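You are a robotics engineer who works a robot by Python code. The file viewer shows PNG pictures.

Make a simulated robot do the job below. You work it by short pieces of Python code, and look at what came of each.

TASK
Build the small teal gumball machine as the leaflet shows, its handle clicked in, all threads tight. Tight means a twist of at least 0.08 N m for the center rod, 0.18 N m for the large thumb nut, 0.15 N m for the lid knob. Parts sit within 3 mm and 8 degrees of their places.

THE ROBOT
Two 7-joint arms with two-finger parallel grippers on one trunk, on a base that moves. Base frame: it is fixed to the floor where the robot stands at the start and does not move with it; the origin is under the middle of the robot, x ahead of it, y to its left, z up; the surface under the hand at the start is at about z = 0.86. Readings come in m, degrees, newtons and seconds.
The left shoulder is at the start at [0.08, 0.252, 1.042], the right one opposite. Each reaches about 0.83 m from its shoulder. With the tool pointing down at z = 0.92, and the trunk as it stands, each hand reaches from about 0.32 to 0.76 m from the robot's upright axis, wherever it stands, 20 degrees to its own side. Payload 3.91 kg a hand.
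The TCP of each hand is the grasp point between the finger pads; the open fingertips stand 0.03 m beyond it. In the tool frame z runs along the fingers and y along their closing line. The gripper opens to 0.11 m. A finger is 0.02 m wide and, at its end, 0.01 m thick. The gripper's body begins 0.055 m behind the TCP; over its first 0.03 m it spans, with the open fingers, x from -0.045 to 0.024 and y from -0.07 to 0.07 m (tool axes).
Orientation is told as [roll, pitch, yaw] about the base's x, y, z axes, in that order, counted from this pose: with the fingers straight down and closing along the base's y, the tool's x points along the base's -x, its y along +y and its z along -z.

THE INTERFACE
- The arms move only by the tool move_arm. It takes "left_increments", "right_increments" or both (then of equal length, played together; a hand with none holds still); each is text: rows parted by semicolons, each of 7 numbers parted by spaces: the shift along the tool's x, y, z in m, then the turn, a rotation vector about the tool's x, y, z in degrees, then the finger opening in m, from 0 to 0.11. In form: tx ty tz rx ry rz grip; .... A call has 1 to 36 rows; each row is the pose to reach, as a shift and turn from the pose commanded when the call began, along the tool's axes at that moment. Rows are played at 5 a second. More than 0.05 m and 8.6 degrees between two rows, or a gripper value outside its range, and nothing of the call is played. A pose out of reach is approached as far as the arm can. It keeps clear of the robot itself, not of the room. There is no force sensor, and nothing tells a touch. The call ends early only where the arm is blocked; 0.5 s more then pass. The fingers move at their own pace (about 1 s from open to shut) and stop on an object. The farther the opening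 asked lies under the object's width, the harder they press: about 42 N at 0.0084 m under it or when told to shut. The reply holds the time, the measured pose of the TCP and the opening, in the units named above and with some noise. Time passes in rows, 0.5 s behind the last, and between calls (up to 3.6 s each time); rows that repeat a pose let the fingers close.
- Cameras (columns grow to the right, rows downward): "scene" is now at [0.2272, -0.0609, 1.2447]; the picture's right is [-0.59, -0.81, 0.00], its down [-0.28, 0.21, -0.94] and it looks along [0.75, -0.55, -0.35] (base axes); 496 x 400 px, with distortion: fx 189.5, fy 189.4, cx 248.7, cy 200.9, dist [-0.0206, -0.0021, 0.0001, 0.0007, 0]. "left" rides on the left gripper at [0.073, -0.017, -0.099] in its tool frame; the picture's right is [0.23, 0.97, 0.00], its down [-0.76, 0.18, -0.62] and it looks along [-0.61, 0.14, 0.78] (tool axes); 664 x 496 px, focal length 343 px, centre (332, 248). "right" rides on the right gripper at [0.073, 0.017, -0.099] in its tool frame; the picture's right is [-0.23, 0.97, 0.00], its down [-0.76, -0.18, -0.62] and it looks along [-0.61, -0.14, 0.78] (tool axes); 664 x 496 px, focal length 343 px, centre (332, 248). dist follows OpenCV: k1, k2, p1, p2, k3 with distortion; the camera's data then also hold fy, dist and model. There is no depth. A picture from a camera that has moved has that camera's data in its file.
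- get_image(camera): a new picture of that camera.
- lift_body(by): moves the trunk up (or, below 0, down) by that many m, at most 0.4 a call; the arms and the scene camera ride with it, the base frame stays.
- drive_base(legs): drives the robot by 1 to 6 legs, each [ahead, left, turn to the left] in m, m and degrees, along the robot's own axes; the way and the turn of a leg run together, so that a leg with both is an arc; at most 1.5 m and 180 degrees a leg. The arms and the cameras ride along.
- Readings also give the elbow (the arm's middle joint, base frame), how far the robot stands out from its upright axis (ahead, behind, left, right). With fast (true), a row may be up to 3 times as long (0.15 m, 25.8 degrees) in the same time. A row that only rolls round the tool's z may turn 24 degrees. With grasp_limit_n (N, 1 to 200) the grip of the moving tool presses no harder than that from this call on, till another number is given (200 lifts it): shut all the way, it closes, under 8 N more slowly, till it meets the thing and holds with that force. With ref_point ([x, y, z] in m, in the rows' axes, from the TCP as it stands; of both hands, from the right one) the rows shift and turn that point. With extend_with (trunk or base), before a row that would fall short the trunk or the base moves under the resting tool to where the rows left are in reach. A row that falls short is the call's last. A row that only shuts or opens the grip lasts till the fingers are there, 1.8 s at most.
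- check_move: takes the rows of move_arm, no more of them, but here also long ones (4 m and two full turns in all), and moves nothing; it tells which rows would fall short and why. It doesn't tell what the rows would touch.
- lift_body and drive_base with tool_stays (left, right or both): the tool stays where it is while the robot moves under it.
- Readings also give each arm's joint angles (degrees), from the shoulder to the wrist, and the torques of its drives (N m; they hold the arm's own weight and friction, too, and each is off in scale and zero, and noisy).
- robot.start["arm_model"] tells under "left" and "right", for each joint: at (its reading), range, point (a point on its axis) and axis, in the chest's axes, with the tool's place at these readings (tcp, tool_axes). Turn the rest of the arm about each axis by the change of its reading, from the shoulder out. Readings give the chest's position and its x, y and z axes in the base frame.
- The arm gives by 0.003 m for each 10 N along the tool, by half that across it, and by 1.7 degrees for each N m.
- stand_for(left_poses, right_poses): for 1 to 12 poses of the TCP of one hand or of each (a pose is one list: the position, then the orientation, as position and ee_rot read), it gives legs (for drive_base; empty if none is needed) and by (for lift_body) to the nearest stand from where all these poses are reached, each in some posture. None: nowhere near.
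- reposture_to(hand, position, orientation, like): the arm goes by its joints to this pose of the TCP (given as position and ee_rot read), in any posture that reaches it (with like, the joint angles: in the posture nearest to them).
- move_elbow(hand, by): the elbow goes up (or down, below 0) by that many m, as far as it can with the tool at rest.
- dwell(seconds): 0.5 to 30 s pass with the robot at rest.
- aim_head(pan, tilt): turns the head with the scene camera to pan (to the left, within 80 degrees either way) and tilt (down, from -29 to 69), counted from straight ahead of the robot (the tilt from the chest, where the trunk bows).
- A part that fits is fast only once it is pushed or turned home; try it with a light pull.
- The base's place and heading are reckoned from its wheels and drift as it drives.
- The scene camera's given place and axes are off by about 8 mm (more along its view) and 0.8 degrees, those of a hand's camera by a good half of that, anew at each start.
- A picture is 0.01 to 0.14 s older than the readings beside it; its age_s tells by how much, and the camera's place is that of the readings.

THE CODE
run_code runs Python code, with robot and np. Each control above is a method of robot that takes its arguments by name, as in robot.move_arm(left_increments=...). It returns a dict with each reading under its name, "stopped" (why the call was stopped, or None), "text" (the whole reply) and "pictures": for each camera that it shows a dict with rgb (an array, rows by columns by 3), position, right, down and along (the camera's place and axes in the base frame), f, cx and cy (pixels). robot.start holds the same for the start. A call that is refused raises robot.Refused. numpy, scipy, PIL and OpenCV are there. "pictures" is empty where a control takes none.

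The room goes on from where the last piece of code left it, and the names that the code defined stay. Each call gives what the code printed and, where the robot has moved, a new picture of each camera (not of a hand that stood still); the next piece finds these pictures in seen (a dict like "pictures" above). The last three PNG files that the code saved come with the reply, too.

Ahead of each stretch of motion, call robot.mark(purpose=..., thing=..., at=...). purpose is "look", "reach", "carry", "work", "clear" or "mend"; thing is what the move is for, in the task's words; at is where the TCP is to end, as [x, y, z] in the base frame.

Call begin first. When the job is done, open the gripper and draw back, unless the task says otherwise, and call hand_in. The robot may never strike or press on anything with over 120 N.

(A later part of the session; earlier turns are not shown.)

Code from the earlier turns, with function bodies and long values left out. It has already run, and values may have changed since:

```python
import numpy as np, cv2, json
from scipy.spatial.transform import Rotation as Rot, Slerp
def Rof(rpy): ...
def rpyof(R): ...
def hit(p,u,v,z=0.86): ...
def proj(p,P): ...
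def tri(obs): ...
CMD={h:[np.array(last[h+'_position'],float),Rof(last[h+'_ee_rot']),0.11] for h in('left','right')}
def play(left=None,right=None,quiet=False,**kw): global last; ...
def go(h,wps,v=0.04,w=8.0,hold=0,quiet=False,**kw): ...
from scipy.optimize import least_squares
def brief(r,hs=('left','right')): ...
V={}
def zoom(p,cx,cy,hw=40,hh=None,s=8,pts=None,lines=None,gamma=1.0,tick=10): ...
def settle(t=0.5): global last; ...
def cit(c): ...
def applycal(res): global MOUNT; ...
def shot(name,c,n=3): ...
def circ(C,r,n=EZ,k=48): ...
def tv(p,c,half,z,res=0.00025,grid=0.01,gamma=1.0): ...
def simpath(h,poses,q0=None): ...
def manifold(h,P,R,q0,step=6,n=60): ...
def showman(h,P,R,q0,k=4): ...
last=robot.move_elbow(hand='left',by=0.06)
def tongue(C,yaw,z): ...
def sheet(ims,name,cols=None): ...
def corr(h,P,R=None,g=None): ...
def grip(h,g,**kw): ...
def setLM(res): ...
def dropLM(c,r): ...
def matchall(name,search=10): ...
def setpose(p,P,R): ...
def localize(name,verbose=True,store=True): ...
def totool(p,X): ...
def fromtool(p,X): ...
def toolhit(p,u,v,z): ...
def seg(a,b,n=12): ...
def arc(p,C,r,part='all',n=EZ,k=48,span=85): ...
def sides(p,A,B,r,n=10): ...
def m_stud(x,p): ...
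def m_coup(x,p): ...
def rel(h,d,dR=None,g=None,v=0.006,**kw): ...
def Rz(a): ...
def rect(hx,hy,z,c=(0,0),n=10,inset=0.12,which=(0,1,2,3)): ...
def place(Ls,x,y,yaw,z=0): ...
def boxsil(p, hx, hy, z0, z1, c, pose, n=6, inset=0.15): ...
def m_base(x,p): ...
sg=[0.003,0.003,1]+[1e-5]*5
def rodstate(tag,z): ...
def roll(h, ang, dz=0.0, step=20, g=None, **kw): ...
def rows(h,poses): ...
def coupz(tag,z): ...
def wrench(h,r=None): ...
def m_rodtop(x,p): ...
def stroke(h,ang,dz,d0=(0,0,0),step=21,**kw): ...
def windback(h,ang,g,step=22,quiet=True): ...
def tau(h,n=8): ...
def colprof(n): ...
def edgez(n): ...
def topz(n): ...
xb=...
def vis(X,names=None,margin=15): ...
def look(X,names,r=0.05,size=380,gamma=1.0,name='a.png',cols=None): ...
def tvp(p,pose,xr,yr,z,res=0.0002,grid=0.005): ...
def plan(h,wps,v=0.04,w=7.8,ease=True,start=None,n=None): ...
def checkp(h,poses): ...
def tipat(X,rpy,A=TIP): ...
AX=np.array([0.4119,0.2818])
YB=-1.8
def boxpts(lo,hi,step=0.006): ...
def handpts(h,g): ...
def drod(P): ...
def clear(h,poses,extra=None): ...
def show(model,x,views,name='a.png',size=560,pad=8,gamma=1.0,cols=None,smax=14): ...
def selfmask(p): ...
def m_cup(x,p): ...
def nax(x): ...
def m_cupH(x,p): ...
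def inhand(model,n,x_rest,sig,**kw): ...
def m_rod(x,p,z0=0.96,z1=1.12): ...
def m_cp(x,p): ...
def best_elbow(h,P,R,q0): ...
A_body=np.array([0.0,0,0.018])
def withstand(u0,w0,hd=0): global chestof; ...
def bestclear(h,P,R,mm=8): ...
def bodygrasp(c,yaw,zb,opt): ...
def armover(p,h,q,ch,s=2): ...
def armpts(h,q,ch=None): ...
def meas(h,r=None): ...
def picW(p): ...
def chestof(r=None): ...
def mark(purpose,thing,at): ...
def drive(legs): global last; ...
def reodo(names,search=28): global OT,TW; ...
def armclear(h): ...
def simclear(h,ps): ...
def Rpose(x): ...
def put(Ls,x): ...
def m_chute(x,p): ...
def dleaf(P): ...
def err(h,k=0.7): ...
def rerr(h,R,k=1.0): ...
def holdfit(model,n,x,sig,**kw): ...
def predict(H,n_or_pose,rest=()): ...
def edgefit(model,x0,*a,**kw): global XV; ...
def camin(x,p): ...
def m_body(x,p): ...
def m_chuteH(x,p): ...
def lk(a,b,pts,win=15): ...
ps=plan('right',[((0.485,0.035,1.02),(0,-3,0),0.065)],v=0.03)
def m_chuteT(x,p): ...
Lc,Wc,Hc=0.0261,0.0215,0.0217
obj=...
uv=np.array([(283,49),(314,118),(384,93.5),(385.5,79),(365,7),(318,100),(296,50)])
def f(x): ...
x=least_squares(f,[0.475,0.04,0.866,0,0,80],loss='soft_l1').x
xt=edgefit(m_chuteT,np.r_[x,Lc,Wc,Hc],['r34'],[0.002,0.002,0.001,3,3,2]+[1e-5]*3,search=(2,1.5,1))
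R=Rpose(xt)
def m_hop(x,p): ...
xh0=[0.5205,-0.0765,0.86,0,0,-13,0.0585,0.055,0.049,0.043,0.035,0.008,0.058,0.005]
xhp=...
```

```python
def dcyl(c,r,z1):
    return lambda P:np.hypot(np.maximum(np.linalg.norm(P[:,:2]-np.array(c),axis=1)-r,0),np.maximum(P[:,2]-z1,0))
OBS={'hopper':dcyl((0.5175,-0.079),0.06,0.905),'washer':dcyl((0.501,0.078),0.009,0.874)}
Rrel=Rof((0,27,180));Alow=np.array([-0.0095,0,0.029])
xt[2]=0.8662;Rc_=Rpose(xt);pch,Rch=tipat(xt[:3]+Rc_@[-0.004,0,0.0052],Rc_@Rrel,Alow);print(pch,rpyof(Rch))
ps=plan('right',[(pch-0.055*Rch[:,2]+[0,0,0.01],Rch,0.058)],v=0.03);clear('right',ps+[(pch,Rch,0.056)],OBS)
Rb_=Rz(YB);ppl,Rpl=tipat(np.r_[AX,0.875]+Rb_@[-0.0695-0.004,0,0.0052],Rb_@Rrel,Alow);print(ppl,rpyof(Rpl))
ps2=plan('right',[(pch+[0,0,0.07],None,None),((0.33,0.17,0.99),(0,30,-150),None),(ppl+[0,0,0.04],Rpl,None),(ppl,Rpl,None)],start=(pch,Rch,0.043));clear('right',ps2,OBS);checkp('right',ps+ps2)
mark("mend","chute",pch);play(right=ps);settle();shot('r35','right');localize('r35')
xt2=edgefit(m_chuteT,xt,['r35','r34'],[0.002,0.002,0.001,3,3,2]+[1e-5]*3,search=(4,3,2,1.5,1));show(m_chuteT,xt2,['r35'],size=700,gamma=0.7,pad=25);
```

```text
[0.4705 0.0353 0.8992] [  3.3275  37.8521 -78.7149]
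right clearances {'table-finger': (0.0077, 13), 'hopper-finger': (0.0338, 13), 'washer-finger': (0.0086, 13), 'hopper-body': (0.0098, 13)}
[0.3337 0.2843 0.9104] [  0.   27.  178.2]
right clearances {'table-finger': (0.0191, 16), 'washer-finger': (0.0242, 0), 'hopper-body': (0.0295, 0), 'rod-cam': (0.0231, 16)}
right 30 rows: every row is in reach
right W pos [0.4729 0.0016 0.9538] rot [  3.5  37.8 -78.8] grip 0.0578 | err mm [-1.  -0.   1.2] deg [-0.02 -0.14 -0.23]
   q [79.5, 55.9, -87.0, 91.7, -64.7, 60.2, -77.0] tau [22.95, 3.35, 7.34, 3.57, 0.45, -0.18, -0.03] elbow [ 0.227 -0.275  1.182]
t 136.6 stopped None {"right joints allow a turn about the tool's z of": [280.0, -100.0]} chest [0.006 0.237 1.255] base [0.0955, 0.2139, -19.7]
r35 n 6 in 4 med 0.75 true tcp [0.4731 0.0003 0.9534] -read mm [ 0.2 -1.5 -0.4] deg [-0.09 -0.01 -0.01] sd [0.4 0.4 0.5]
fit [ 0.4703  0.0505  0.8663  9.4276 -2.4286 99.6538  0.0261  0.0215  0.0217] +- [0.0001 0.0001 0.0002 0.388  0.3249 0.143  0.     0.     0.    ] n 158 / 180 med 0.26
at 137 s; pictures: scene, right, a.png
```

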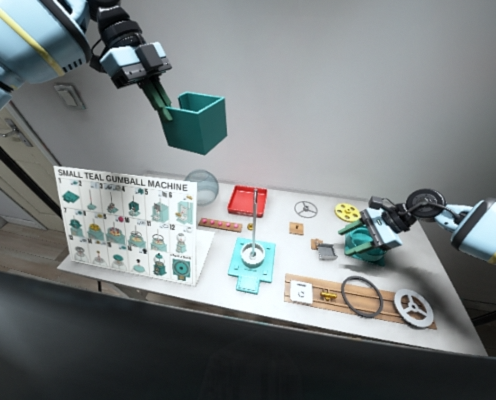

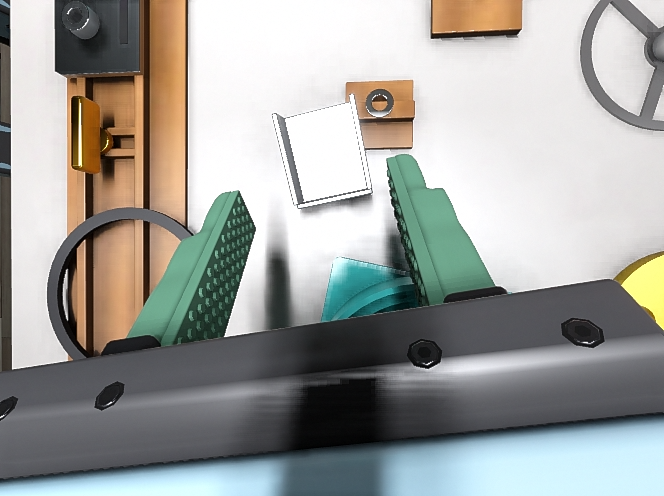

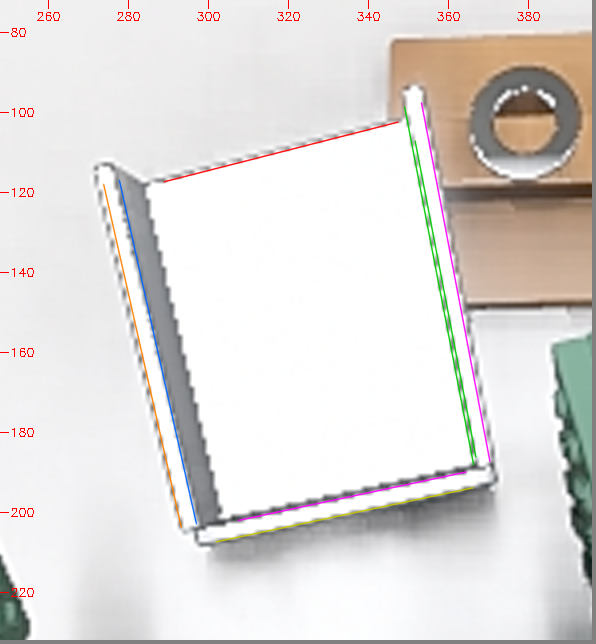

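```python
def terr(h,n,k=0.8): return k*(V[n].get('ttool',V[n]['tool'])[0]-CMD[h][0])
xt3=xt2.copy();xt3[3:5]=[10,-1.8];Rc_=Rpose(xt3);pch,Rch=tipat(xt3[:3]+Rc_@[-0.004,0,0.0052],Rc_@Rrel,Alow)
go('right',[(pch-terr('right','r35'),rerr('right',Rch),0.054)],v=0.015,quiet=True);print('off',(meas('right')[0]-pch)@Rch*1e3)
grip('right',0.0,grasp_limit_n=25,quiet=True);shot('r36','right');print(last['right_grip_width'])
mark("carry","chute",ppl);rel('right',[0,-0.004,0.05],v=0.012);shot('r37','right')
Hc0=(Rch.T@(xt3[:3]-pch),Rch.T@Rc_)
xch5,HC=holdfit(m_chuteT,'r37',predict(Hc0,'r37',xt3[6:]),[0.002]*3+[2,2,2]+[1e-5]*3,search=(6,4,2,1.5,1),thr=3,usemask=False);print(HC[0],Hc0[0],Rot.from_matrix(HC[1]@Hc0[1].T).as_rotvec(degrees=True))
show(m_chuteT,xch5,['r37'],size=700,gamma=0.8,pad=25);
```

```text
off [1.7721 3.0041 0.9372]
0.0431
right W pos [0.4707 0.0337 0.9496] rot [  4.1  36.9 -78.3] grip 0.0431 | err mm [-0.6  0.7  0.7] deg [ 0.46  0.02 -0.33]
   q [80.6, 53.0, -89.0, 93.9, -68.0, 57.1, -71.8] tau [22.98, 2.48, 7.66, 3.83, 0.54, -0.27, 0.05] elbow [ 0.242 -0.264  1.178]
t 141.4 stopped None {"right joints allow a turn about the tool's z of": [270.0, -100.0]} chest [0.006 0.237 1.255] base [0.0954, 0.2139, -19.7]
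fit [ 0.4694  0.0484  0.9158  8.7974 -0.1011 98.8612  0.0261  0.0215  0.0217] +- [0.0001 0.0001 0.0002 0.4848 0.3065 0.1497 0.     0.     0.    ] n 67 / 90 med 0.24
[-0.0086 -0.0009  0.0358] [-0.0083  0.      0.0354] [ 1.208  -1.3102  1.4434]
at 141 s; pictures: scene, right, a.png
```

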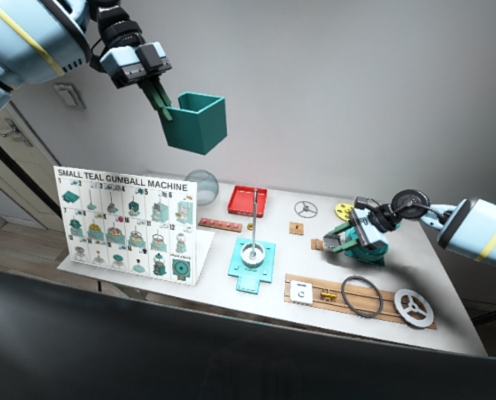

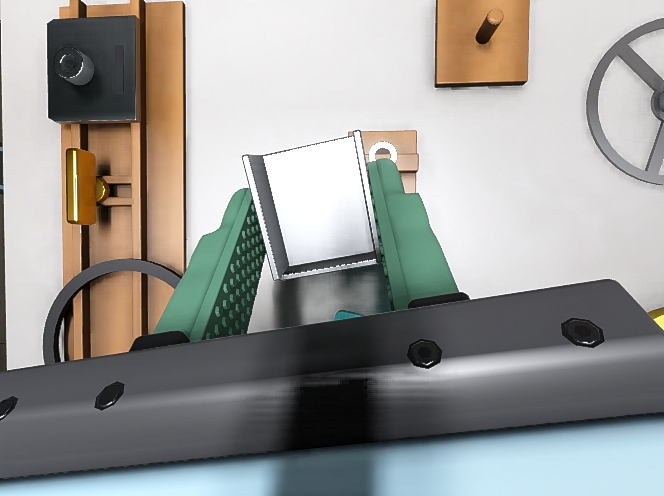

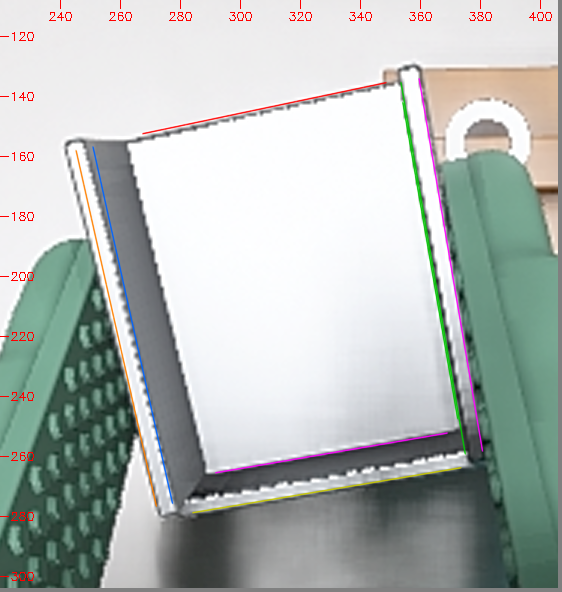

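```python
def toolview(n):
    p=dict(V[n]);t,R=MOUNT[p['cam']];p['position']=t;p['right'],p['down'],p['along']=R.T;return p
def inpose(H0,y):  # y: dx,dz,deg about tool y ; the rest is set by the parallel pads
    return H0[0]*[1,0,1]+[y[0],y[3] if len(y)>3 else 0,y[1]],Rot.from_rotvec([0,y[2],0],degrees=True).as_matrix()@H0[1]
def putH(Ls,H): return [(L[0]@H[1].T+H[0],L[1]) if isinstance(L,tuple) else L@H[1].T+H[0] for L in Ls]
def chute_lines(L,W,H,t=0.002):
    return [seg((-L+0.003,-W,H),(L-0.002,-W,H),12),seg((-L+0.003,-W+t,H),(L-0.002,-W+t,H),12),seg((-L+0.003,W,H),(L-0.002,W,H),12),seg((-L+0.003,W-t,H),(L-0.002,W-t,H),12),seg((L,-W+0.004,t),(L,W-0.004,t),12),seg((-L,-W+0.003,0.016),(-L,W-0.003,0.016),12),seg((-L+t,-W+0.004,t),(-L+t,W-0.004,t),12),seg((-L+0.004,W-t,t),(L-0.002,W-t,t),12)]
Hc0=(Hc0[0],Rrel.T)
def m_ch(y,p): return putH(chute_lines(y[4],y[5],0.022),inpose(Hc0,y[:4]))
y=edgefit(m_ch,[0,0,0,0,0.026,0.022],[toolview('r37')],[0.002,0.002,3,0.0003,0.0002,0.0002],search=(4,3,2,1.5),usemask=False)
HC=inpose(Hc0,y[:4])
def toolfor(H,P,R): Rt=R@H[1].T;return np.array(P)-Rt@H[0],Rt
CHP=np.r_[AX,0.875]+Rz(YB)@[-0.0695,0,0]
ph,Rh=toolfor(HC,CHP+[0,0,0.014],Rz(YB));print(ph,rpyof(Rh))
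ps=plan('right',[((0.39,0.12,0.965),(0,32,-130),None),(ph+[-0.012,-0.03,0.025],(0,28,-170),None),(ph,Rh,None,0.015)],w=7);clear('right',[(p,R,0.043) for p,R,g in ps],OBS);checkp('right',ps)
play(right=ps);settle();shot('r38','right');localize('r38')
y2=edgefit(m_ch,y,[toolview('r38')],[0.002,0.002,3,0.0003,0.0001,0.0001],search=(4,3,2,1.5),usemask=False)
def m_rec(x,p):
    z=0.879;o=[seg((-0.0432,-0.016,z),(-0.0432,0.016,z),12),seg((-0.0407,-0.016,z),(-0.0407,0.016,z),12)]
    return m_base(x,p)+place(o,*x[:3])
xb2=edgefit(m_base,xb,['r38'],sg,search=(4,3,2,1.5))
sheet(show(m_ch,y2,[toolview('r38')],None,600,pad=25)+show(m_rec,xb2,['r38'],None,1000),'a.png')
```

```text
fit [-0.0011  0.0012  0.4547 -0.0006  0.0258  0.022 ] +- [0.0004 0.0006 0.4118 0.0001 0.0001 0.0001] n 94 / 96 med 0.22
[0.3345 0.2837 0.926 ] [  0.      26.5453 178.2   ]
right clearances {'table-finger': (0.0347, 16), 'rod-cam': (0.0214, 16)}
right 17 rows: every row is in reach
right W pos [0.3358 0.2866 0.9288] rot [  0.   26.6 178. ] grip 0.0431 | err mm [1.3 2.9 2.8] deg [-0.   -0.05 -0.24]
   q [78.1, 3.9, -100.7, 112.6, -138.9, 98.1, 112.4] tau [19.54, -3.54, 6.96, 5.14, -0.42, 0.18, -0.05] elbow [ 0.338 -0.006  1.122]
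t 145.2 stopped None {"right joints allow a turn about the tool's z of": [80.0, -200.0]} chest [0.006 0.238 1.255] base [0.0955, 0.2139, -19.7]
r38 n 7 in 3 med 1.67 true tcp [0.3346 0.285  0.9289] -read mm [-1.  -1.5 -0.1] deg [-0.08  0.04 -0.01] sd [0.3 0.4 0.3]
fit [-0.0015  0.0015  0.8907 -0.0007  0.0258  0.0219] +- [0.0002 0.0004 0.4156 0.0001 0.0001 0.0001] n 96 / 96 med 0.21
fit [ 0.4116  0.2817 -1.5594  0.0433  0.0048  0.8742  0.8828  0.0658] +- [0.0001 0.0001 0.0764 0.     0.     0.     0.     0.    ] n 59 / 160 med 0.26
at 146 s; pictures: scene, right, a.png
```

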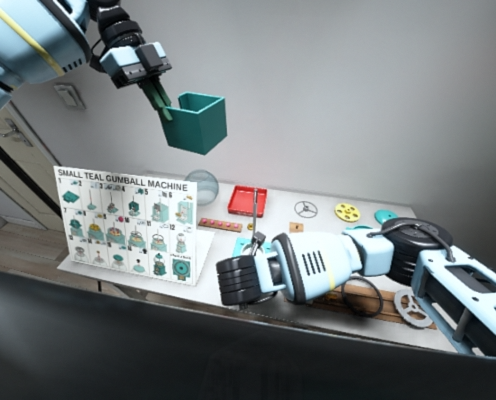

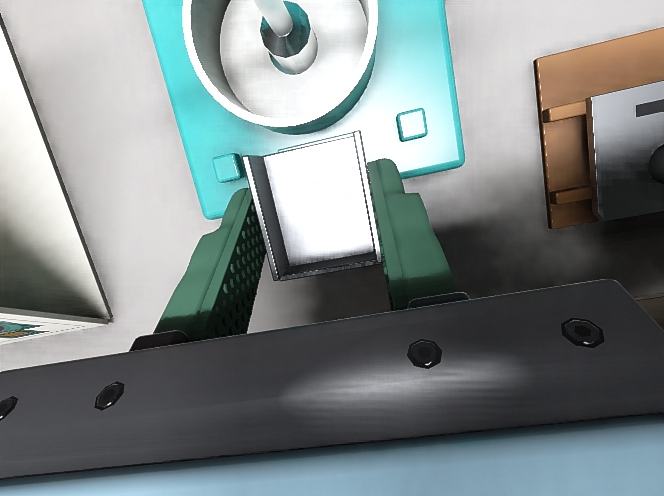

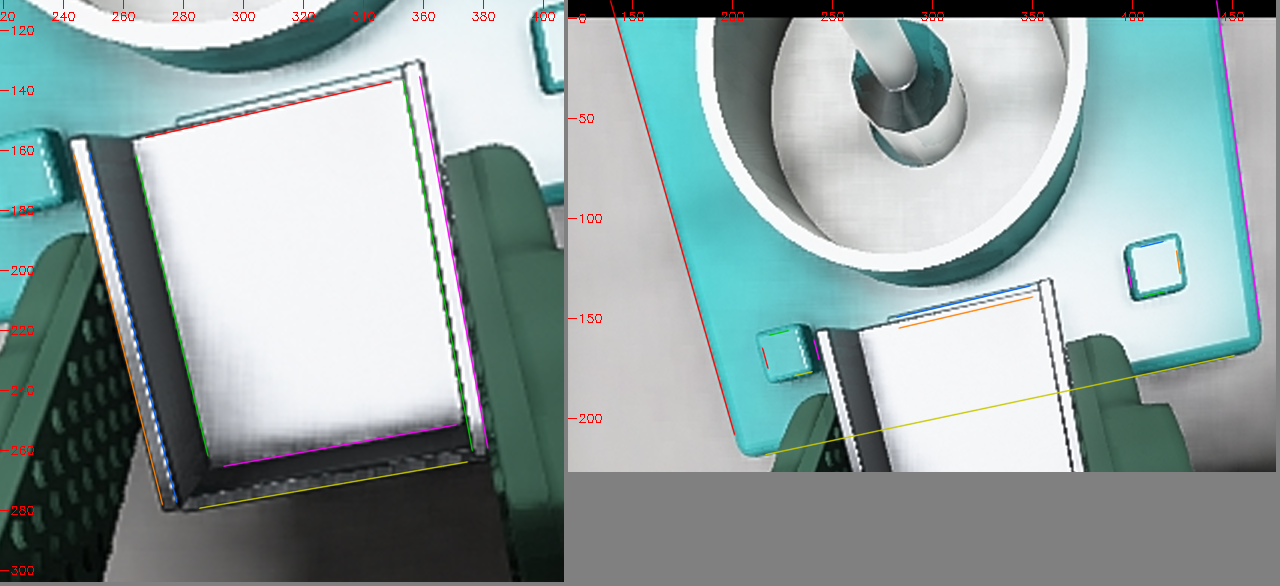

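```python
def chute_off(n,y0):
    y=edgefit(m_ch,y0,[toolview(n)],[0.001,0.001,2,0.0003,1e-5,1e-5],search=(3,2,1.5),usemask=False,verbose=False);x=predict(inpose(Hc0,y[:4]),n)
    b=edgefit(m_base,xb2,[n],sg,search=(5,3,2,1.5),verbose=False);d=Rz(b[2]).T@(x[:3]-[b[0],b[1],0.875])-[-0.0693,0,0]
    print('in hand',y[:4],'base',b[:3],'offset mm',d*1e3,'tilt',x[3:5],'yaw',x[5]-b[2]);return y,Rz(b[2])@d,x[5]-b[2],x
y2,d,dy,x=chute_off('r38',y2)
rel('right',-d+[0,0,0.0065],dR=[-x[3]*0.5,-x[4]*0.5,-dy],v=0.005,quiet=True);settle();shot('r39','right');localize('r39',store=False);y3,d,dy,x=chute_off('r39',y2)
sheet([zoom(V['r39'],320,190,130,100,4,tick=20)],'a.png')
```

```text
in hand [-0.0015  0.0015  0.9093 -0.0008] base [ 0.4116  0.2817 -1.5592] offset mm [-0.0628  1.8582 16.4336] tilt [-0.0081 -0.4684] yaw -0.3429318799849286
r39 n 4 in 2 med 1.41 true tcp [0.3347 0.2814 0.9203] -read mm [ 0.1 -0.9 -0.2] deg [-0.06  0.   -0.03] sd [0.3 0.4 0.3]
in hand [-0.0016  0.0016  0.8887 -0.0008] base [ 0.4116  0.282  -1.461 ] offset mm [ 0.1907 -1.8122  7.7572] tilt [ 0.015  -0.4865] yaw -0.4580954709154694
at 147 s; pictures: scene, right, a.png
```

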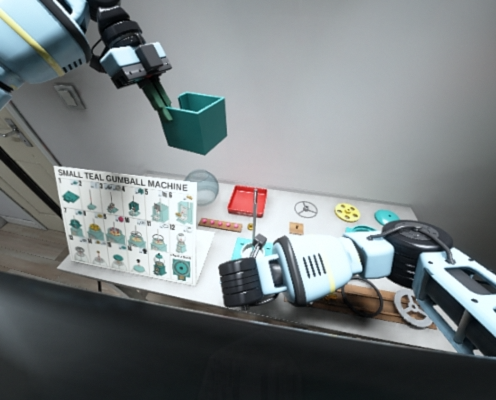

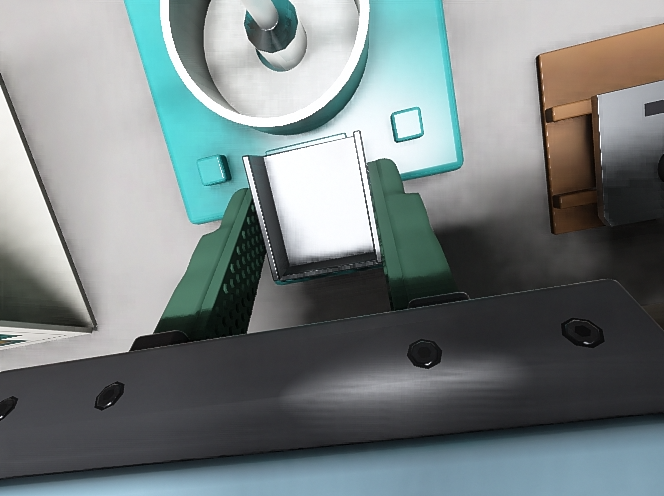

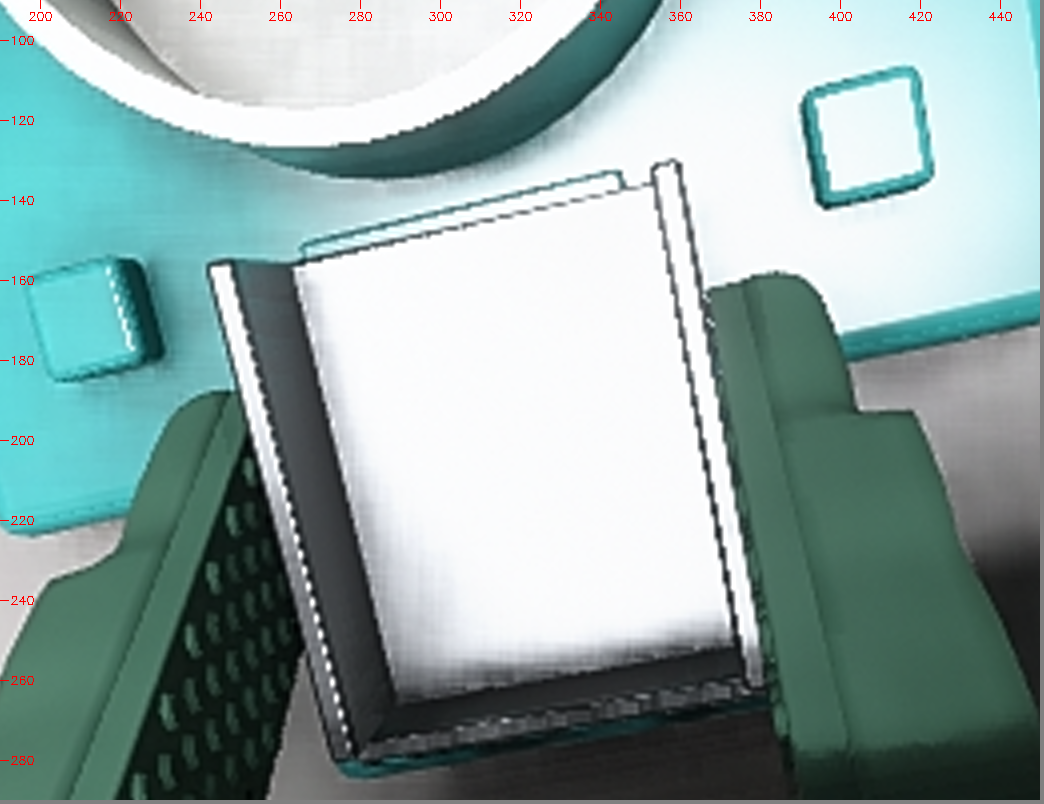

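```python
rel('right',[-0.0001,0.0012,-0.0025],dR=[0,0,0.3],v=0.005,quiet=True);settle();shot('r40','right');localize('r40',store=False);y3,d,dy,x=chute_off('r40',y3);brief(last,('right',))
```

```text
r40 n 4 in 2 med 2.62 true tcp [0.3352 0.2824 0.9188] -read mm [-0.2 -1.7  0.3] deg [-0.08  0.01 -0.04] sd [0.3 0.3 0.3]
in hand [-0.0019  0.0016  0.9045 -0.0008] base [ 0.4116  0.2817 -1.6121] offset mm [ 0.0651 -0.8347  6.0091] tilt [-0.2686 -0.1892] yaw 0.044881082029049946
right W pos [0.3353 0.2841 0.9185] rot [  0.2  26.3 178.6] grip 0.0434 | err mm [0.9 1.1 4.9] deg [-0.18  0.02 -0.37]
   q [77.3, 4.5, -101.6, 111.9, -139.9, 96.7, 111.6] tau [18.06, -4.15, 5.65, 4.65, -0.06, -0.52, 0.09] elbow [ 0.334 -0.01   1.12 ]
t 148.2 stopped None {} chest [0.006 0.237 1.255] base [0.0954, 0.2139, -19.7]
at 148 s; pictures: scene
```

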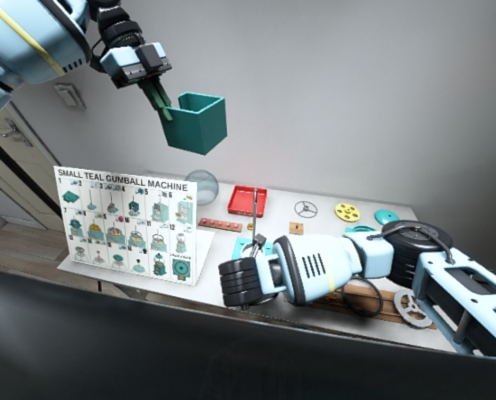

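```python
rel('right',[0.0,0.0009,-0.0012],v=0.005,quiet=True);settle();shot('r41','right');localize('r41',store=False);y3,d,dy,x=chute_off('r41',y3);brief(last,('right',))
sheet([zoom(V['r41'],320,190,130,100,4,tick=20)],'a.png')
```

```text
r41 n 4 in 2 med 2.64 true tcp [0.3351 0.2825 0.9188] -read mm [-0.2 -1.6  0.4] deg [-0.09  0.01 -0.  ] sd [0.3 0.3 0.3]
in hand [-0.0019  0.0015  0.617  -0.0008] base [ 0.4117  0.2817 -1.7032] offset mm [ 0.0148 -0.874   6.1172] tilt [-0.2673 -0.0061] yaw 0.07378128058878164
right W pos [0.3353 0.2842 0.9184] rot [  0.2  26.4 178.5] grip 0.0434 | err mm [0.9 0.2 6. ] deg [-0.18 -0.08 -0.47]
   q [77.3, 4.4, -101.6, 111.9, -140.0, 96.8, 111.6] tau [16.52, -4.27, 5.27, 4.29, 0.02, -0.73, -0.01] elbow [ 0.334 -0.01   1.12 ]
t 149.1 stopped None {} chest [0.006 0.237 1.255] base [0.0954, 0.2139, -19.7]
at 149 s; pictures: scene, a.png
```

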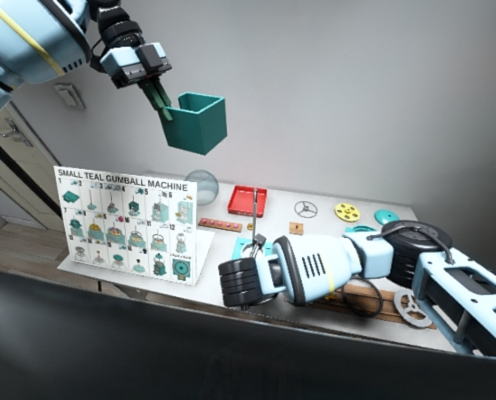

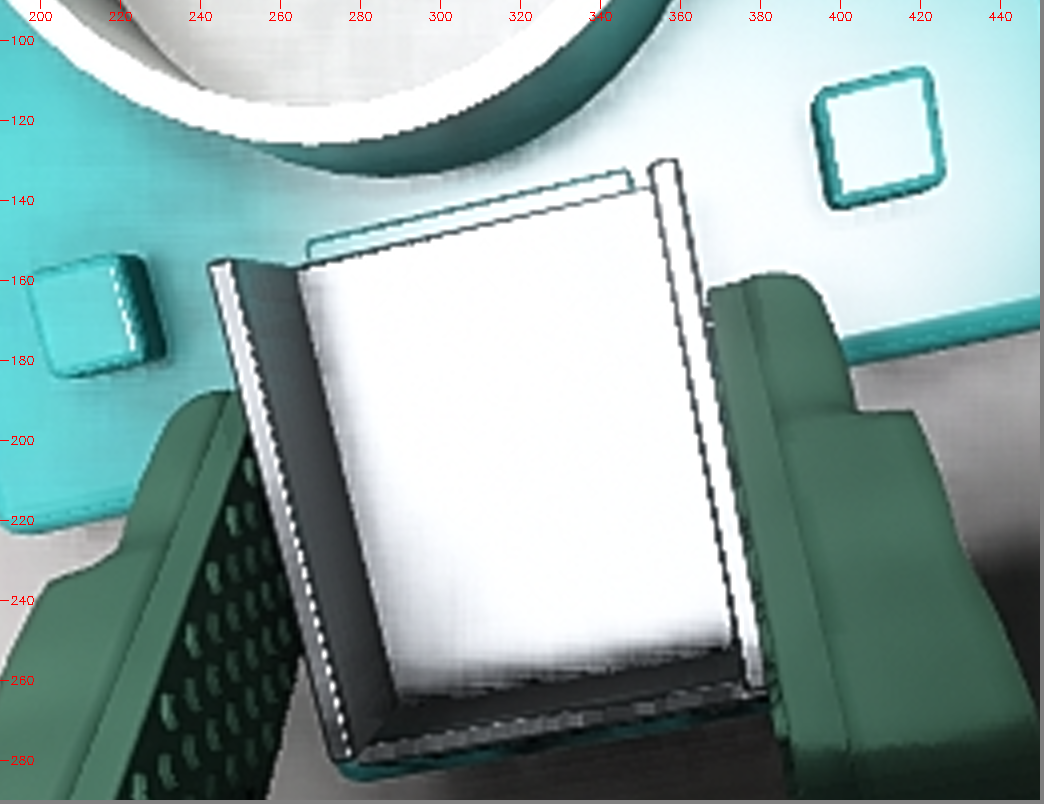

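```python
rel('right',[0.0,0.0001,0.003],v=0.005,quiet=True);settle();shot('r42','right');localize('r42',store=False);y3,d,dy,x=chute_off('r42',y3);brief(last,('right',))
sheet([tvp(V[n],xb,(-0.105,-0.035),(-0.033,0.033),0.880,0.00012) for n in('l2','l3','r13')],'a.png')
```

```text
r42 n 5 in 2 med 1.03 true tcp [0.3351 0.2836 0.9183] -read mm [-0.4 -2.1  0.5] deg [-0.15  0.   -0.  ] sd [0.3 0.3 0.4]
in hand [-0.0019  0.0016  1.17   -0.0008] base [ 0.4118  0.2815 -1.5862] offset mm [-0.1436  0.9401  5.5279] tilt [ 0.1047 -0.4736] yaw 0.0781986996417332
right W pos [0.3355 0.2857 0.9178] rot [ -0.3  26.3 178.4] grip 0.0434 | err mm [1.1 1.7 2.4] deg [ 0.27  0.   -0.35]
   q [77.2, 4.5, -101.6, 112.0, -140.1, 96.5, 111.7] tau [20.0, -4.92, 7.23, 5.26, -0.51, 0.13, -0.06] elbow [ 0.334 -0.01   1.12 ]
t 150.2 stopped None {} chest [0.006 0.237 1.255] base [0.0954, 0.2139, -19.7]
at 150 s; pictures: scene, a.png
```

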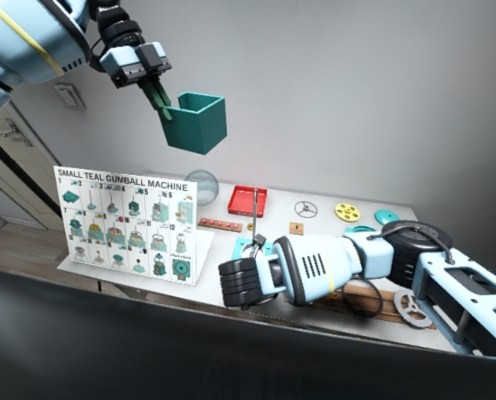

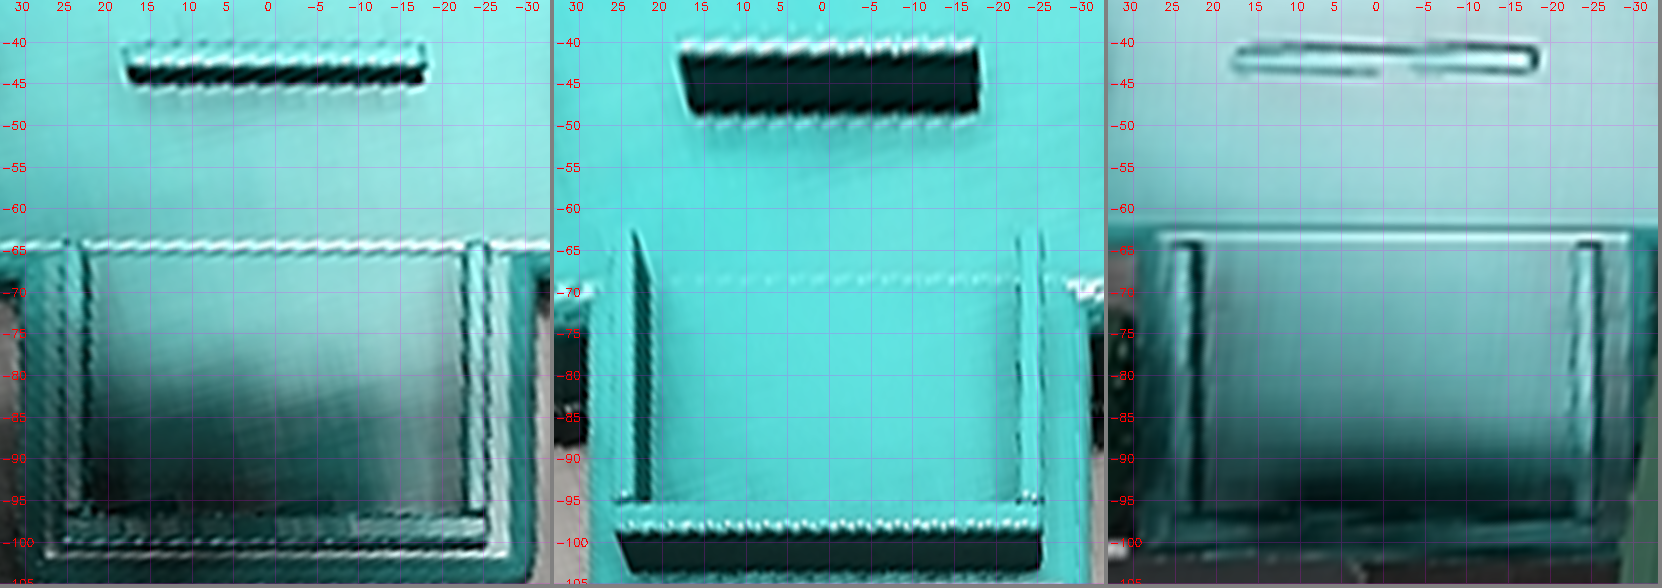

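```python
rel('right',[-0.0002,-0.0005,-0.005],v=0.002,quiet=True);shot('r43','right');localize('r43',store=False);y3,d,dy,x=chute_off('r43',y3);brief(last,('right',))
```

```text
r43 n 6 in 2 med 4.36 true tcp [0.3347 0.2834 0.9148] -read mm [-0.8 -0.9  0.1] deg [-0.06  0.03 -0.07] sd [0.3 0.3 0.3]
in hand [-0.0018  0.0016  1.2154 -0.0008] base [ 0.4117  0.2816 -1.6807] offset mm [-0.4167  0.4934  2.1314] tilt [ 0.1904 -0.4923] yaw 0.10656919593906733
right W pos [0.3355 0.2844 0.9147] rot [ -0.3  26.3 178.4] grip 0.0434 | err mm [1.4 0.8 4.3] deg [ 0.27  0.   -0.35]
   q [76.9, 4.4, -101.9, 111.7, -140.6, 96.2, 111.7] tau [19.42, -3.66, 6.35, 4.75, -0.55, 0.17, 0.03] elbow [ 0.331 -0.014  1.114]
t 151.1 stopped None {"right joints allow a turn about the tool's z of": [80.0, -190.0]} chest [0.006 0.237 1.255] base [0.0955, 0.2139, -19.7]
at 151 s; pictures: scene, right
```

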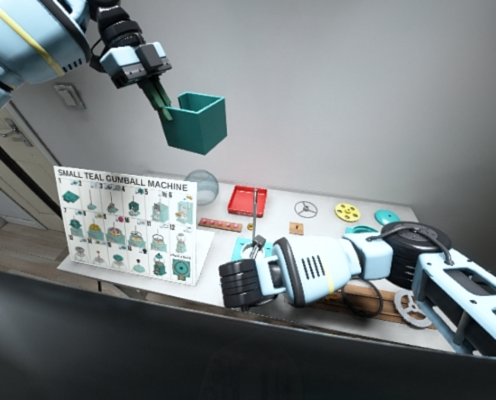

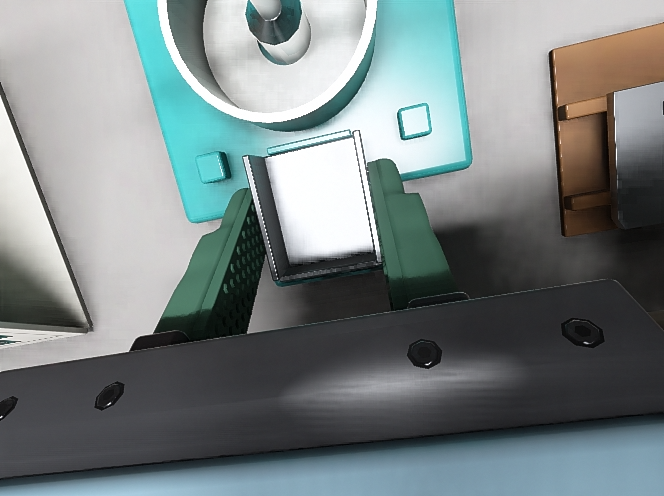

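```python
p,R,g=CMD['right'];p=p+[0,0,0.001];mark("clear","chute",p-0.05*R[:,2])
ps=[(p,R,0.054)]+plan('right',[(p-0.045*R[:,2],R,0.056)],v=0.02,start=(p,R,0.054));play(right=ps,quiet=True);shot('r44','right');localize('r44',store=False)
b=edgefit(m_base,xb2,['r44'],sg,search=(4,3,2,1.5));xs_=edgefit(lambda x,p:put(chute_lines(0.0258,0.022,0.022),x),[*CHP,0,0,YB],['r44'],[0.001,0.001,0.002,2,2,1],search=(3,2,1.5))
print('chute in base frame mm',Rz(b[2]).T@(xs_[:3]-[b[0],b[1],0.875])*1e3)
ps=plan('right',[((0.32,0.19,1.0),(0,18,172),0.06),((0.44,0.09,1.01),(0,-12,140),0.07)]);clear('right',ps,OBS);checkp('right',ps);simclear('right',ps)
mark("reach","coin plate",[0.35,0.125,0.9]);play(right=ps);settle();shot('r45','right');localize('r45')
sheet([zoom(V['r44'],305,150,110,100,3,tick=20),tv(V['r37'],(0.335,0.10),(0.05,0.075),0.873,0.00017,0.01,0.6)],'a.png')
```

```text
r44 n 9 in 5 med 0.52 true tcp [0.3139 0.2833 0.9552] -read mm [-0.2 -1.3 -0.1] deg [-0.12  0.   -0.03] sd [0.3 0.4 0.2]
fit [ 0.4118  0.2814 -1.9339  0.0433  0.0048  0.8742  0.8828  0.0658] +- [0.0001 0.0001 0.1028 0.     0.     0.     0.     0.    ] n 67 / 160 med 0.41
fit [ 0.3425  0.284   0.8744 -1.04   -0.5671 -1.6149] +- [0.0001 0.0001 0.0004 0.3019 0.4671 0.159 ] n 96 / 96 med 0.15
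chute in base frame mm [-69.36     0.2853  -0.5977]
right clearances {}
right 10 rows: every row is in reach
right sim min leaf/rod [0.167 0.091] end [0.31  0.164] q [ 84.  38. -79. 101. -90.  91. 103.] elbow [ 0.3  -0.19  1.18]
right W pos [0.4426 0.0904 1.0118] rot [ -0.2 -12.2 139.6] grip 0.0701 | err mm [2.6 0.4 1.8] deg [ 0.28  0.03 -0.48]
   q [83.1, 37.6, -77.5, 101.2, -90.4, 91.8, 103.1] tau [24.77, 0.38, 7.6, 3.67, 0.19, -0.11, 0.01] elbow [ 0.298 -0.194  1.182]
t 155.9 stopped None {"right joints allow a turn about the tool's z of": [70.0, -270.0]} chest [0.005 0.237 1.255] base [0.0954, 0.2139, -19.7]
r45 few landmarks 2
at 156 s; pictures: scene, right, a.png
```

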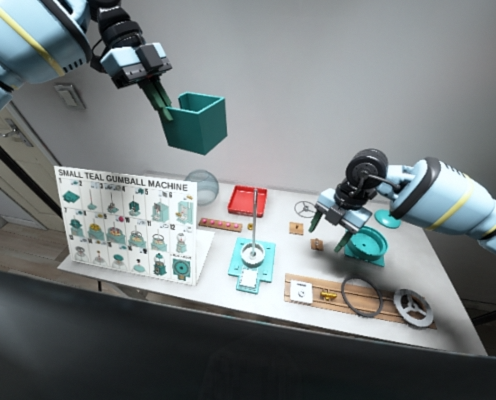

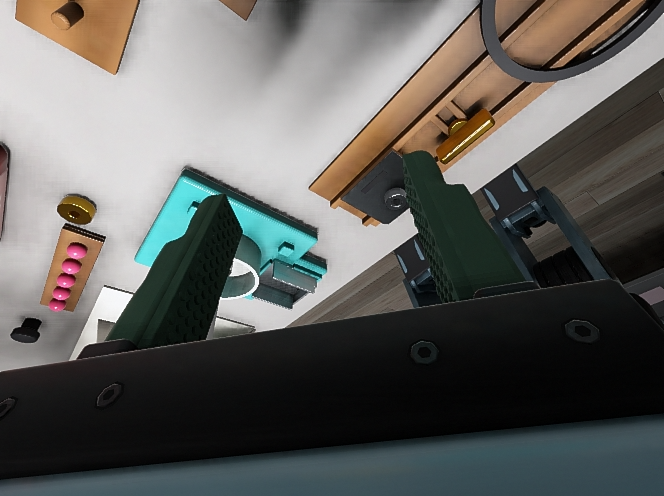

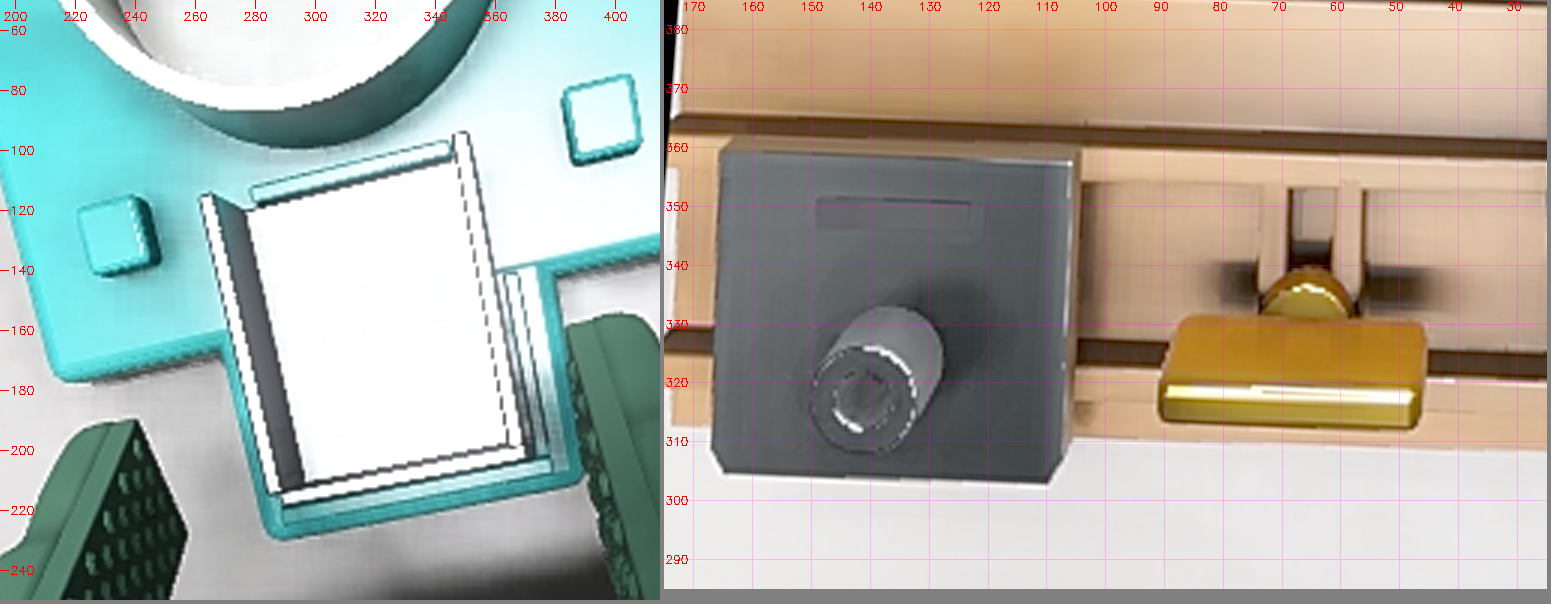

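```python
a_,t_,H_=0.0542,0.0043,0.0964
def body_lines(y):
    a=y[4];H=y[5];t=t_;e=0.0003
    return [seg((-a+0.003,-a,e),(0.03,-a,e),14),seg((-a,-0.05,e),(-a,-0.029,e),10),seg((-a,0.029,e),(-a,0.05,e),10),seg((-a+e,a-e,0.005),(-a+e,a-e,H-0.012),16),seg((-a+0.004,a,H-e),(a-0.003,a,H-e),20),seg((a,0.012,H-e),(a,a-0.004,H-e),8),seg((-0.018,a-t,0),(0.04,a-t,0),12),seg((a-t,a-t,0.01),(a-t,a-t,H-0.005),12)]
Rb0=Rof((0,-24,0));HB0=(A_body-Rb0.T@np.array([-0.028,-0.0521,H_-0.016]),Rb0.T)
def inpose2(H0,y): return H0[0]+[y[0],y[3],y[1]],Rot.from_rotvec([0,y[2],0],degrees=True).as_matrix()@H0[1]
def m_bh(y,p): return putH(body_lines(y),inpose2(HB0,y))
for n in('l31','l32','l33'):yb_=edgefit(m_bh,[0,0,0,0,a_,H_],[toolview(n)],[0.002,0.002,0.3,0.0003,0.0001,0.0003],search=(5,3,2,1.5),thr=3)
show(m_bh,yb_,[toolview('l33')],size=900,gamma=0.7);HB=inpose2(HB0,yb_)
pt,Rt=toolfor(HB,[*AX,1.19],Rz(YB));pl1,_=toolfor(HB,[*AX,0.908],Rz(YB));print(pt,rpyof(Rt))
ps=plan('left',[((0.44,0.36,1.29),(0,-24,-50),None),(pt,Rt,None)],w=7);ps2=plan('left',[(pl1,Rt,None)],v=0.025,start=ps[-1]);checkp('left',ps+ps2);clear('left',ps+ps2);simclear('left',ps+ps2)
```

```text
fit [ 0.002   0.0005 -0.1524  0.0002  0.0542  0.0962] +- [0.0002 0.0003 0.0881 0.0001 0.0001 0.0002] n 68 / 102 med 0.13
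fit [ 0.0006  0.0001 -0.6234  0.0003  0.0544  0.0951] +- [0.0001 0.0003 0.1128 0.0001 0.0001 0.0002] n 83 / 102 med 0.62
fit [ 0.0006  0.0001 -0.6209  0.0003  0.0544  0.095 ] +- [0.0001 0.0003 0.1155 0.0001 0.0001 0.0002] n 88 / 102 med 0.65
[0.3765 0.2305 1.2876] [  0.     -23.3791  -1.8   ]
left 29 rows: every row is in reach
left clearances {'rod-body': (0.0105, 28)}
left sim min leaf/rod [0.125 0.046] end [0.125 0.046] q [ 118.    5. -119.  117.   70.  -66.  116.] elbow [0.35 0.49 1.34]
at 156 s; pictures: scene, a.png
```

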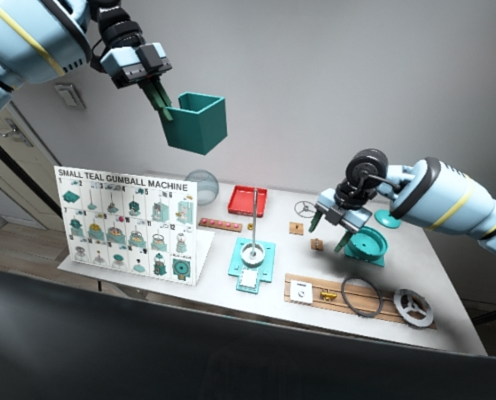

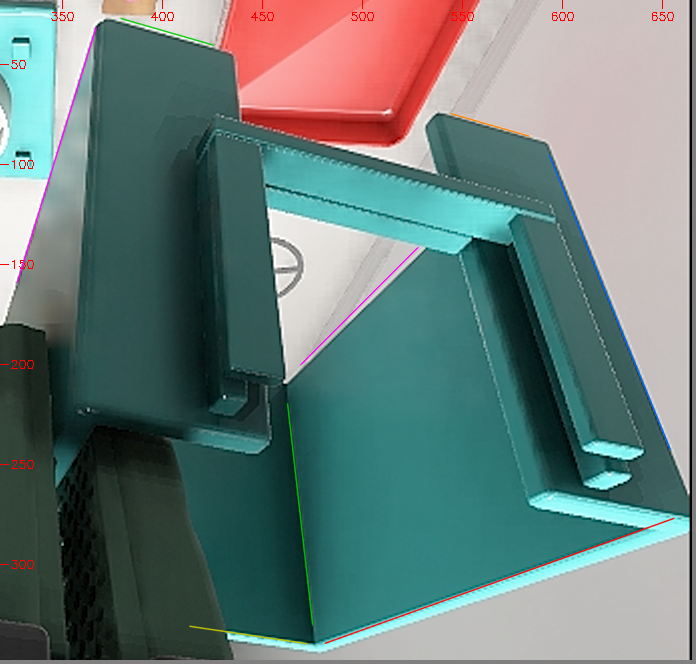

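```python
yb_=edgefit(m_bh,[0.002,0.0005,-0.15,0.0002,a_,0.0962],[toolview('l33')],[0.001,0.001,0.3,0.0003,1e-5,1e-5],search=(2,1.5),thr=3);HB=inpose2(HB0,yb_)
pt,Rt=toolfor(HB,[*AX,1.19],Rz(YB));pl1,_=toolfor(HB,[*AX,0.912],Rz(YB))
ps=plan('left',[((0.44,0.36,1.29),(0,-24,-50),None),(pt,Rt,None)],w=7)
mark("carry","body",toolfor(HB,[*AX,0.875],Rz(YB))[0]);play(left=ps);shot('l46','left');localize('l46',store=False)
yb2=edgefit(m_bh,yb_,[toolview('l46')],[0.001,0.001,0.5,0.0003,1e-5,1e-5],search=(3,2,1.5),thr=3);print(predict(inpose2(HB0,yb2),'l46'))
```

```text
fit [ 0.0021  0.0008 -0.2021 -0.      0.0542  0.0962] +- [0.0001 0.0001 0.0872 0.0001 0.     0.    ] n 70 / 102 med 0.11
left W pos [0.3775 0.2314 1.2892] rot [  0.  -23.6  -1.8] grip 0.0047 | err mm [0.5 0.6 0.7] deg [ 0.01  0.2  -0.04]
   q [140.6, 13.7, -93.7, 106.3, 106.4, -84.8, 89.4] tau [14.42, 3.39, 7.16, -4.49, -0.55, -0.19, -0.06] elbow [0.275 0.538 1.469]
t 160.2 stopped None {"left joints allow a turn about the tool's z of": [260.0, -90.0]} chest [0.006 0.238 1.255] base [0.0955, 0.2139, -19.7]
l46 n 29 in 24 med 0.39 true tcp [0.3781 0.2289 1.2884] -read mm [ 0.6 -2.4 -0.8] deg [-0.16 -0.03 -0.28] sd [0.5 0.6 0.5]
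fit [ 0.0023  0.0007 -0.1267 -0.0001  0.0542  0.0962] +- [0.0001 0.0001 0.092  0.0001 0.     0.    ] n 64 / 102 med 0.1
[ 0.4129  0.2794  1.1896 -0.1528  0.2389 -2.1206]
at 160 s; pictures: scene, left
```

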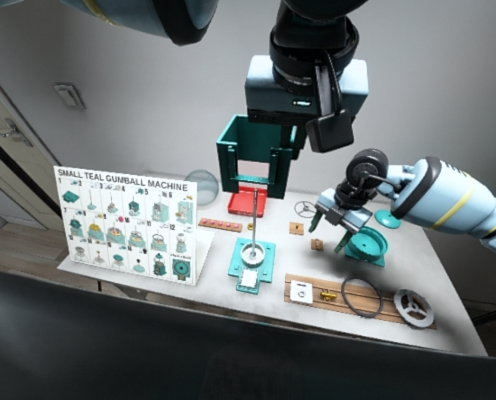

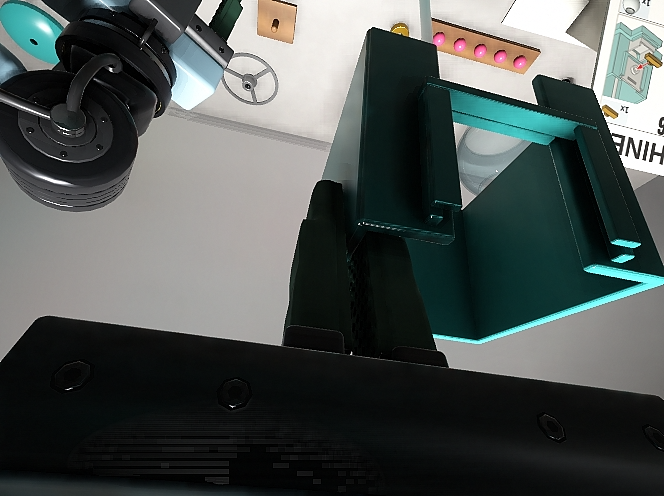

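```python
reodo(['l46','r44','r35','r38'],search=12)
P,R=V['r45']['tool']
pl1,Rt=toolfor(HB,[*AX,0.912],Rz(YB));ps=plan('left',[(pl1-terr('left','l46'),Rt,None)],v=0.025);play(left=ps);armclear('left')
settle();shot('l47','left');localize('l47',store=False);shot('r47','right')
def m_baseL(x,p): return m_base(x,p)+place([seg((-0.103,-0.028,0.863),(-0.103,0.028,0.863),10)],*x[:3])
yb2=edgefit(m_bh,yb_,[toolview('l47')],[0.001,0.001,0.5,0.0003,1e-5,1e-5],search=(3,2,1.5),thr=3);xbo=predict(inpose2(HB0,yb2),'l47',[a_,t_,H_]);print(xbo)
sheet([zoom(V['l47'],420,100,190,100,4,lines=[proj(V['l47'],L) for L in m_base(xb,V['l47'])],tick=20,gamma=0.8)],'a.png')
```

```text
l46 29; r44 8; r35 6; r38 6; odo fix [ 0.0008 -0.0028 -0.2811] med 1.66 in 22 / 49
l46 n 29 in 23 med 0.31 true tcp [0.3779 0.2284 1.2884] -read mm [ 0.5 -0.8 -0.8] deg [-0.09 -0.05 -0.01] sd [0.5 0.6 0.5]
r44 n 8 in 6 med 0.76 true tcp [0.314  0.2831 0.9553] -read mm [-0.3  0.3 -0. ] deg [-0.03 -0.01  0.16] sd [0.3 0.4 0.2]
r35 n 5 in 2 med 1.09 true tcp [0.4723 0.0002 0.9538] -read mm [0.7 1.1 0. ] deg [ 0.04 -0.04  0.09] sd [0.5 0.5 0.5]
r38 n 6 in 2 med 1.29 true tcp [0.3349 0.2846 0.9287] -read mm [-0.9  0.1 -0.3] deg [0.   0.03 0.09] sd [0.3 0.4 0.4]
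left W pos [0.3768 0.2296 1.0098] rot [ -0.2 -23.4  -1.7] grip 0.0047 | err mm [ 0.7 -1.3 -0.8] deg [-0.17  0.4   0.  ]
   q [118.1, 5.3, -118.5, 118.0, 70.2, -66.5, 116.5] tau [15.54, 2.95, 7.28, -1.27, -0.57, -0.32, -0.06] elbow [0.348 0.491 1.342]
t 163.2 stopped None {"left joints allow a turn about the tool's z of": [210.0, -90.0]} chest [0.007 0.238 1.255] base [0.0954, 0.2139, -19.7]
left arm: leaf 0.125 rod 0.047
l47 n 33 in 27 med 0.5 true tcp [0.3767 0.2307 1.0093] -read mm [-0.1  1.  -0.6] deg [-0.03 -0.04  0.13] sd [0.3 0.4 0.4]
fit [ 0.0022  0.0007 -0.1948 -0.0001  0.0542  0.0962] +- [0.0001 0.0001 0.0943 0.0001 0.     0.    ] n 66 / 102 med 0.13
[ 0.4108  0.2812  0.9103 -0.2939  0.3712 -1.6096  0.0542  0.0043  0.0964]
at 164 s; pictures: scene, left, a.png
```

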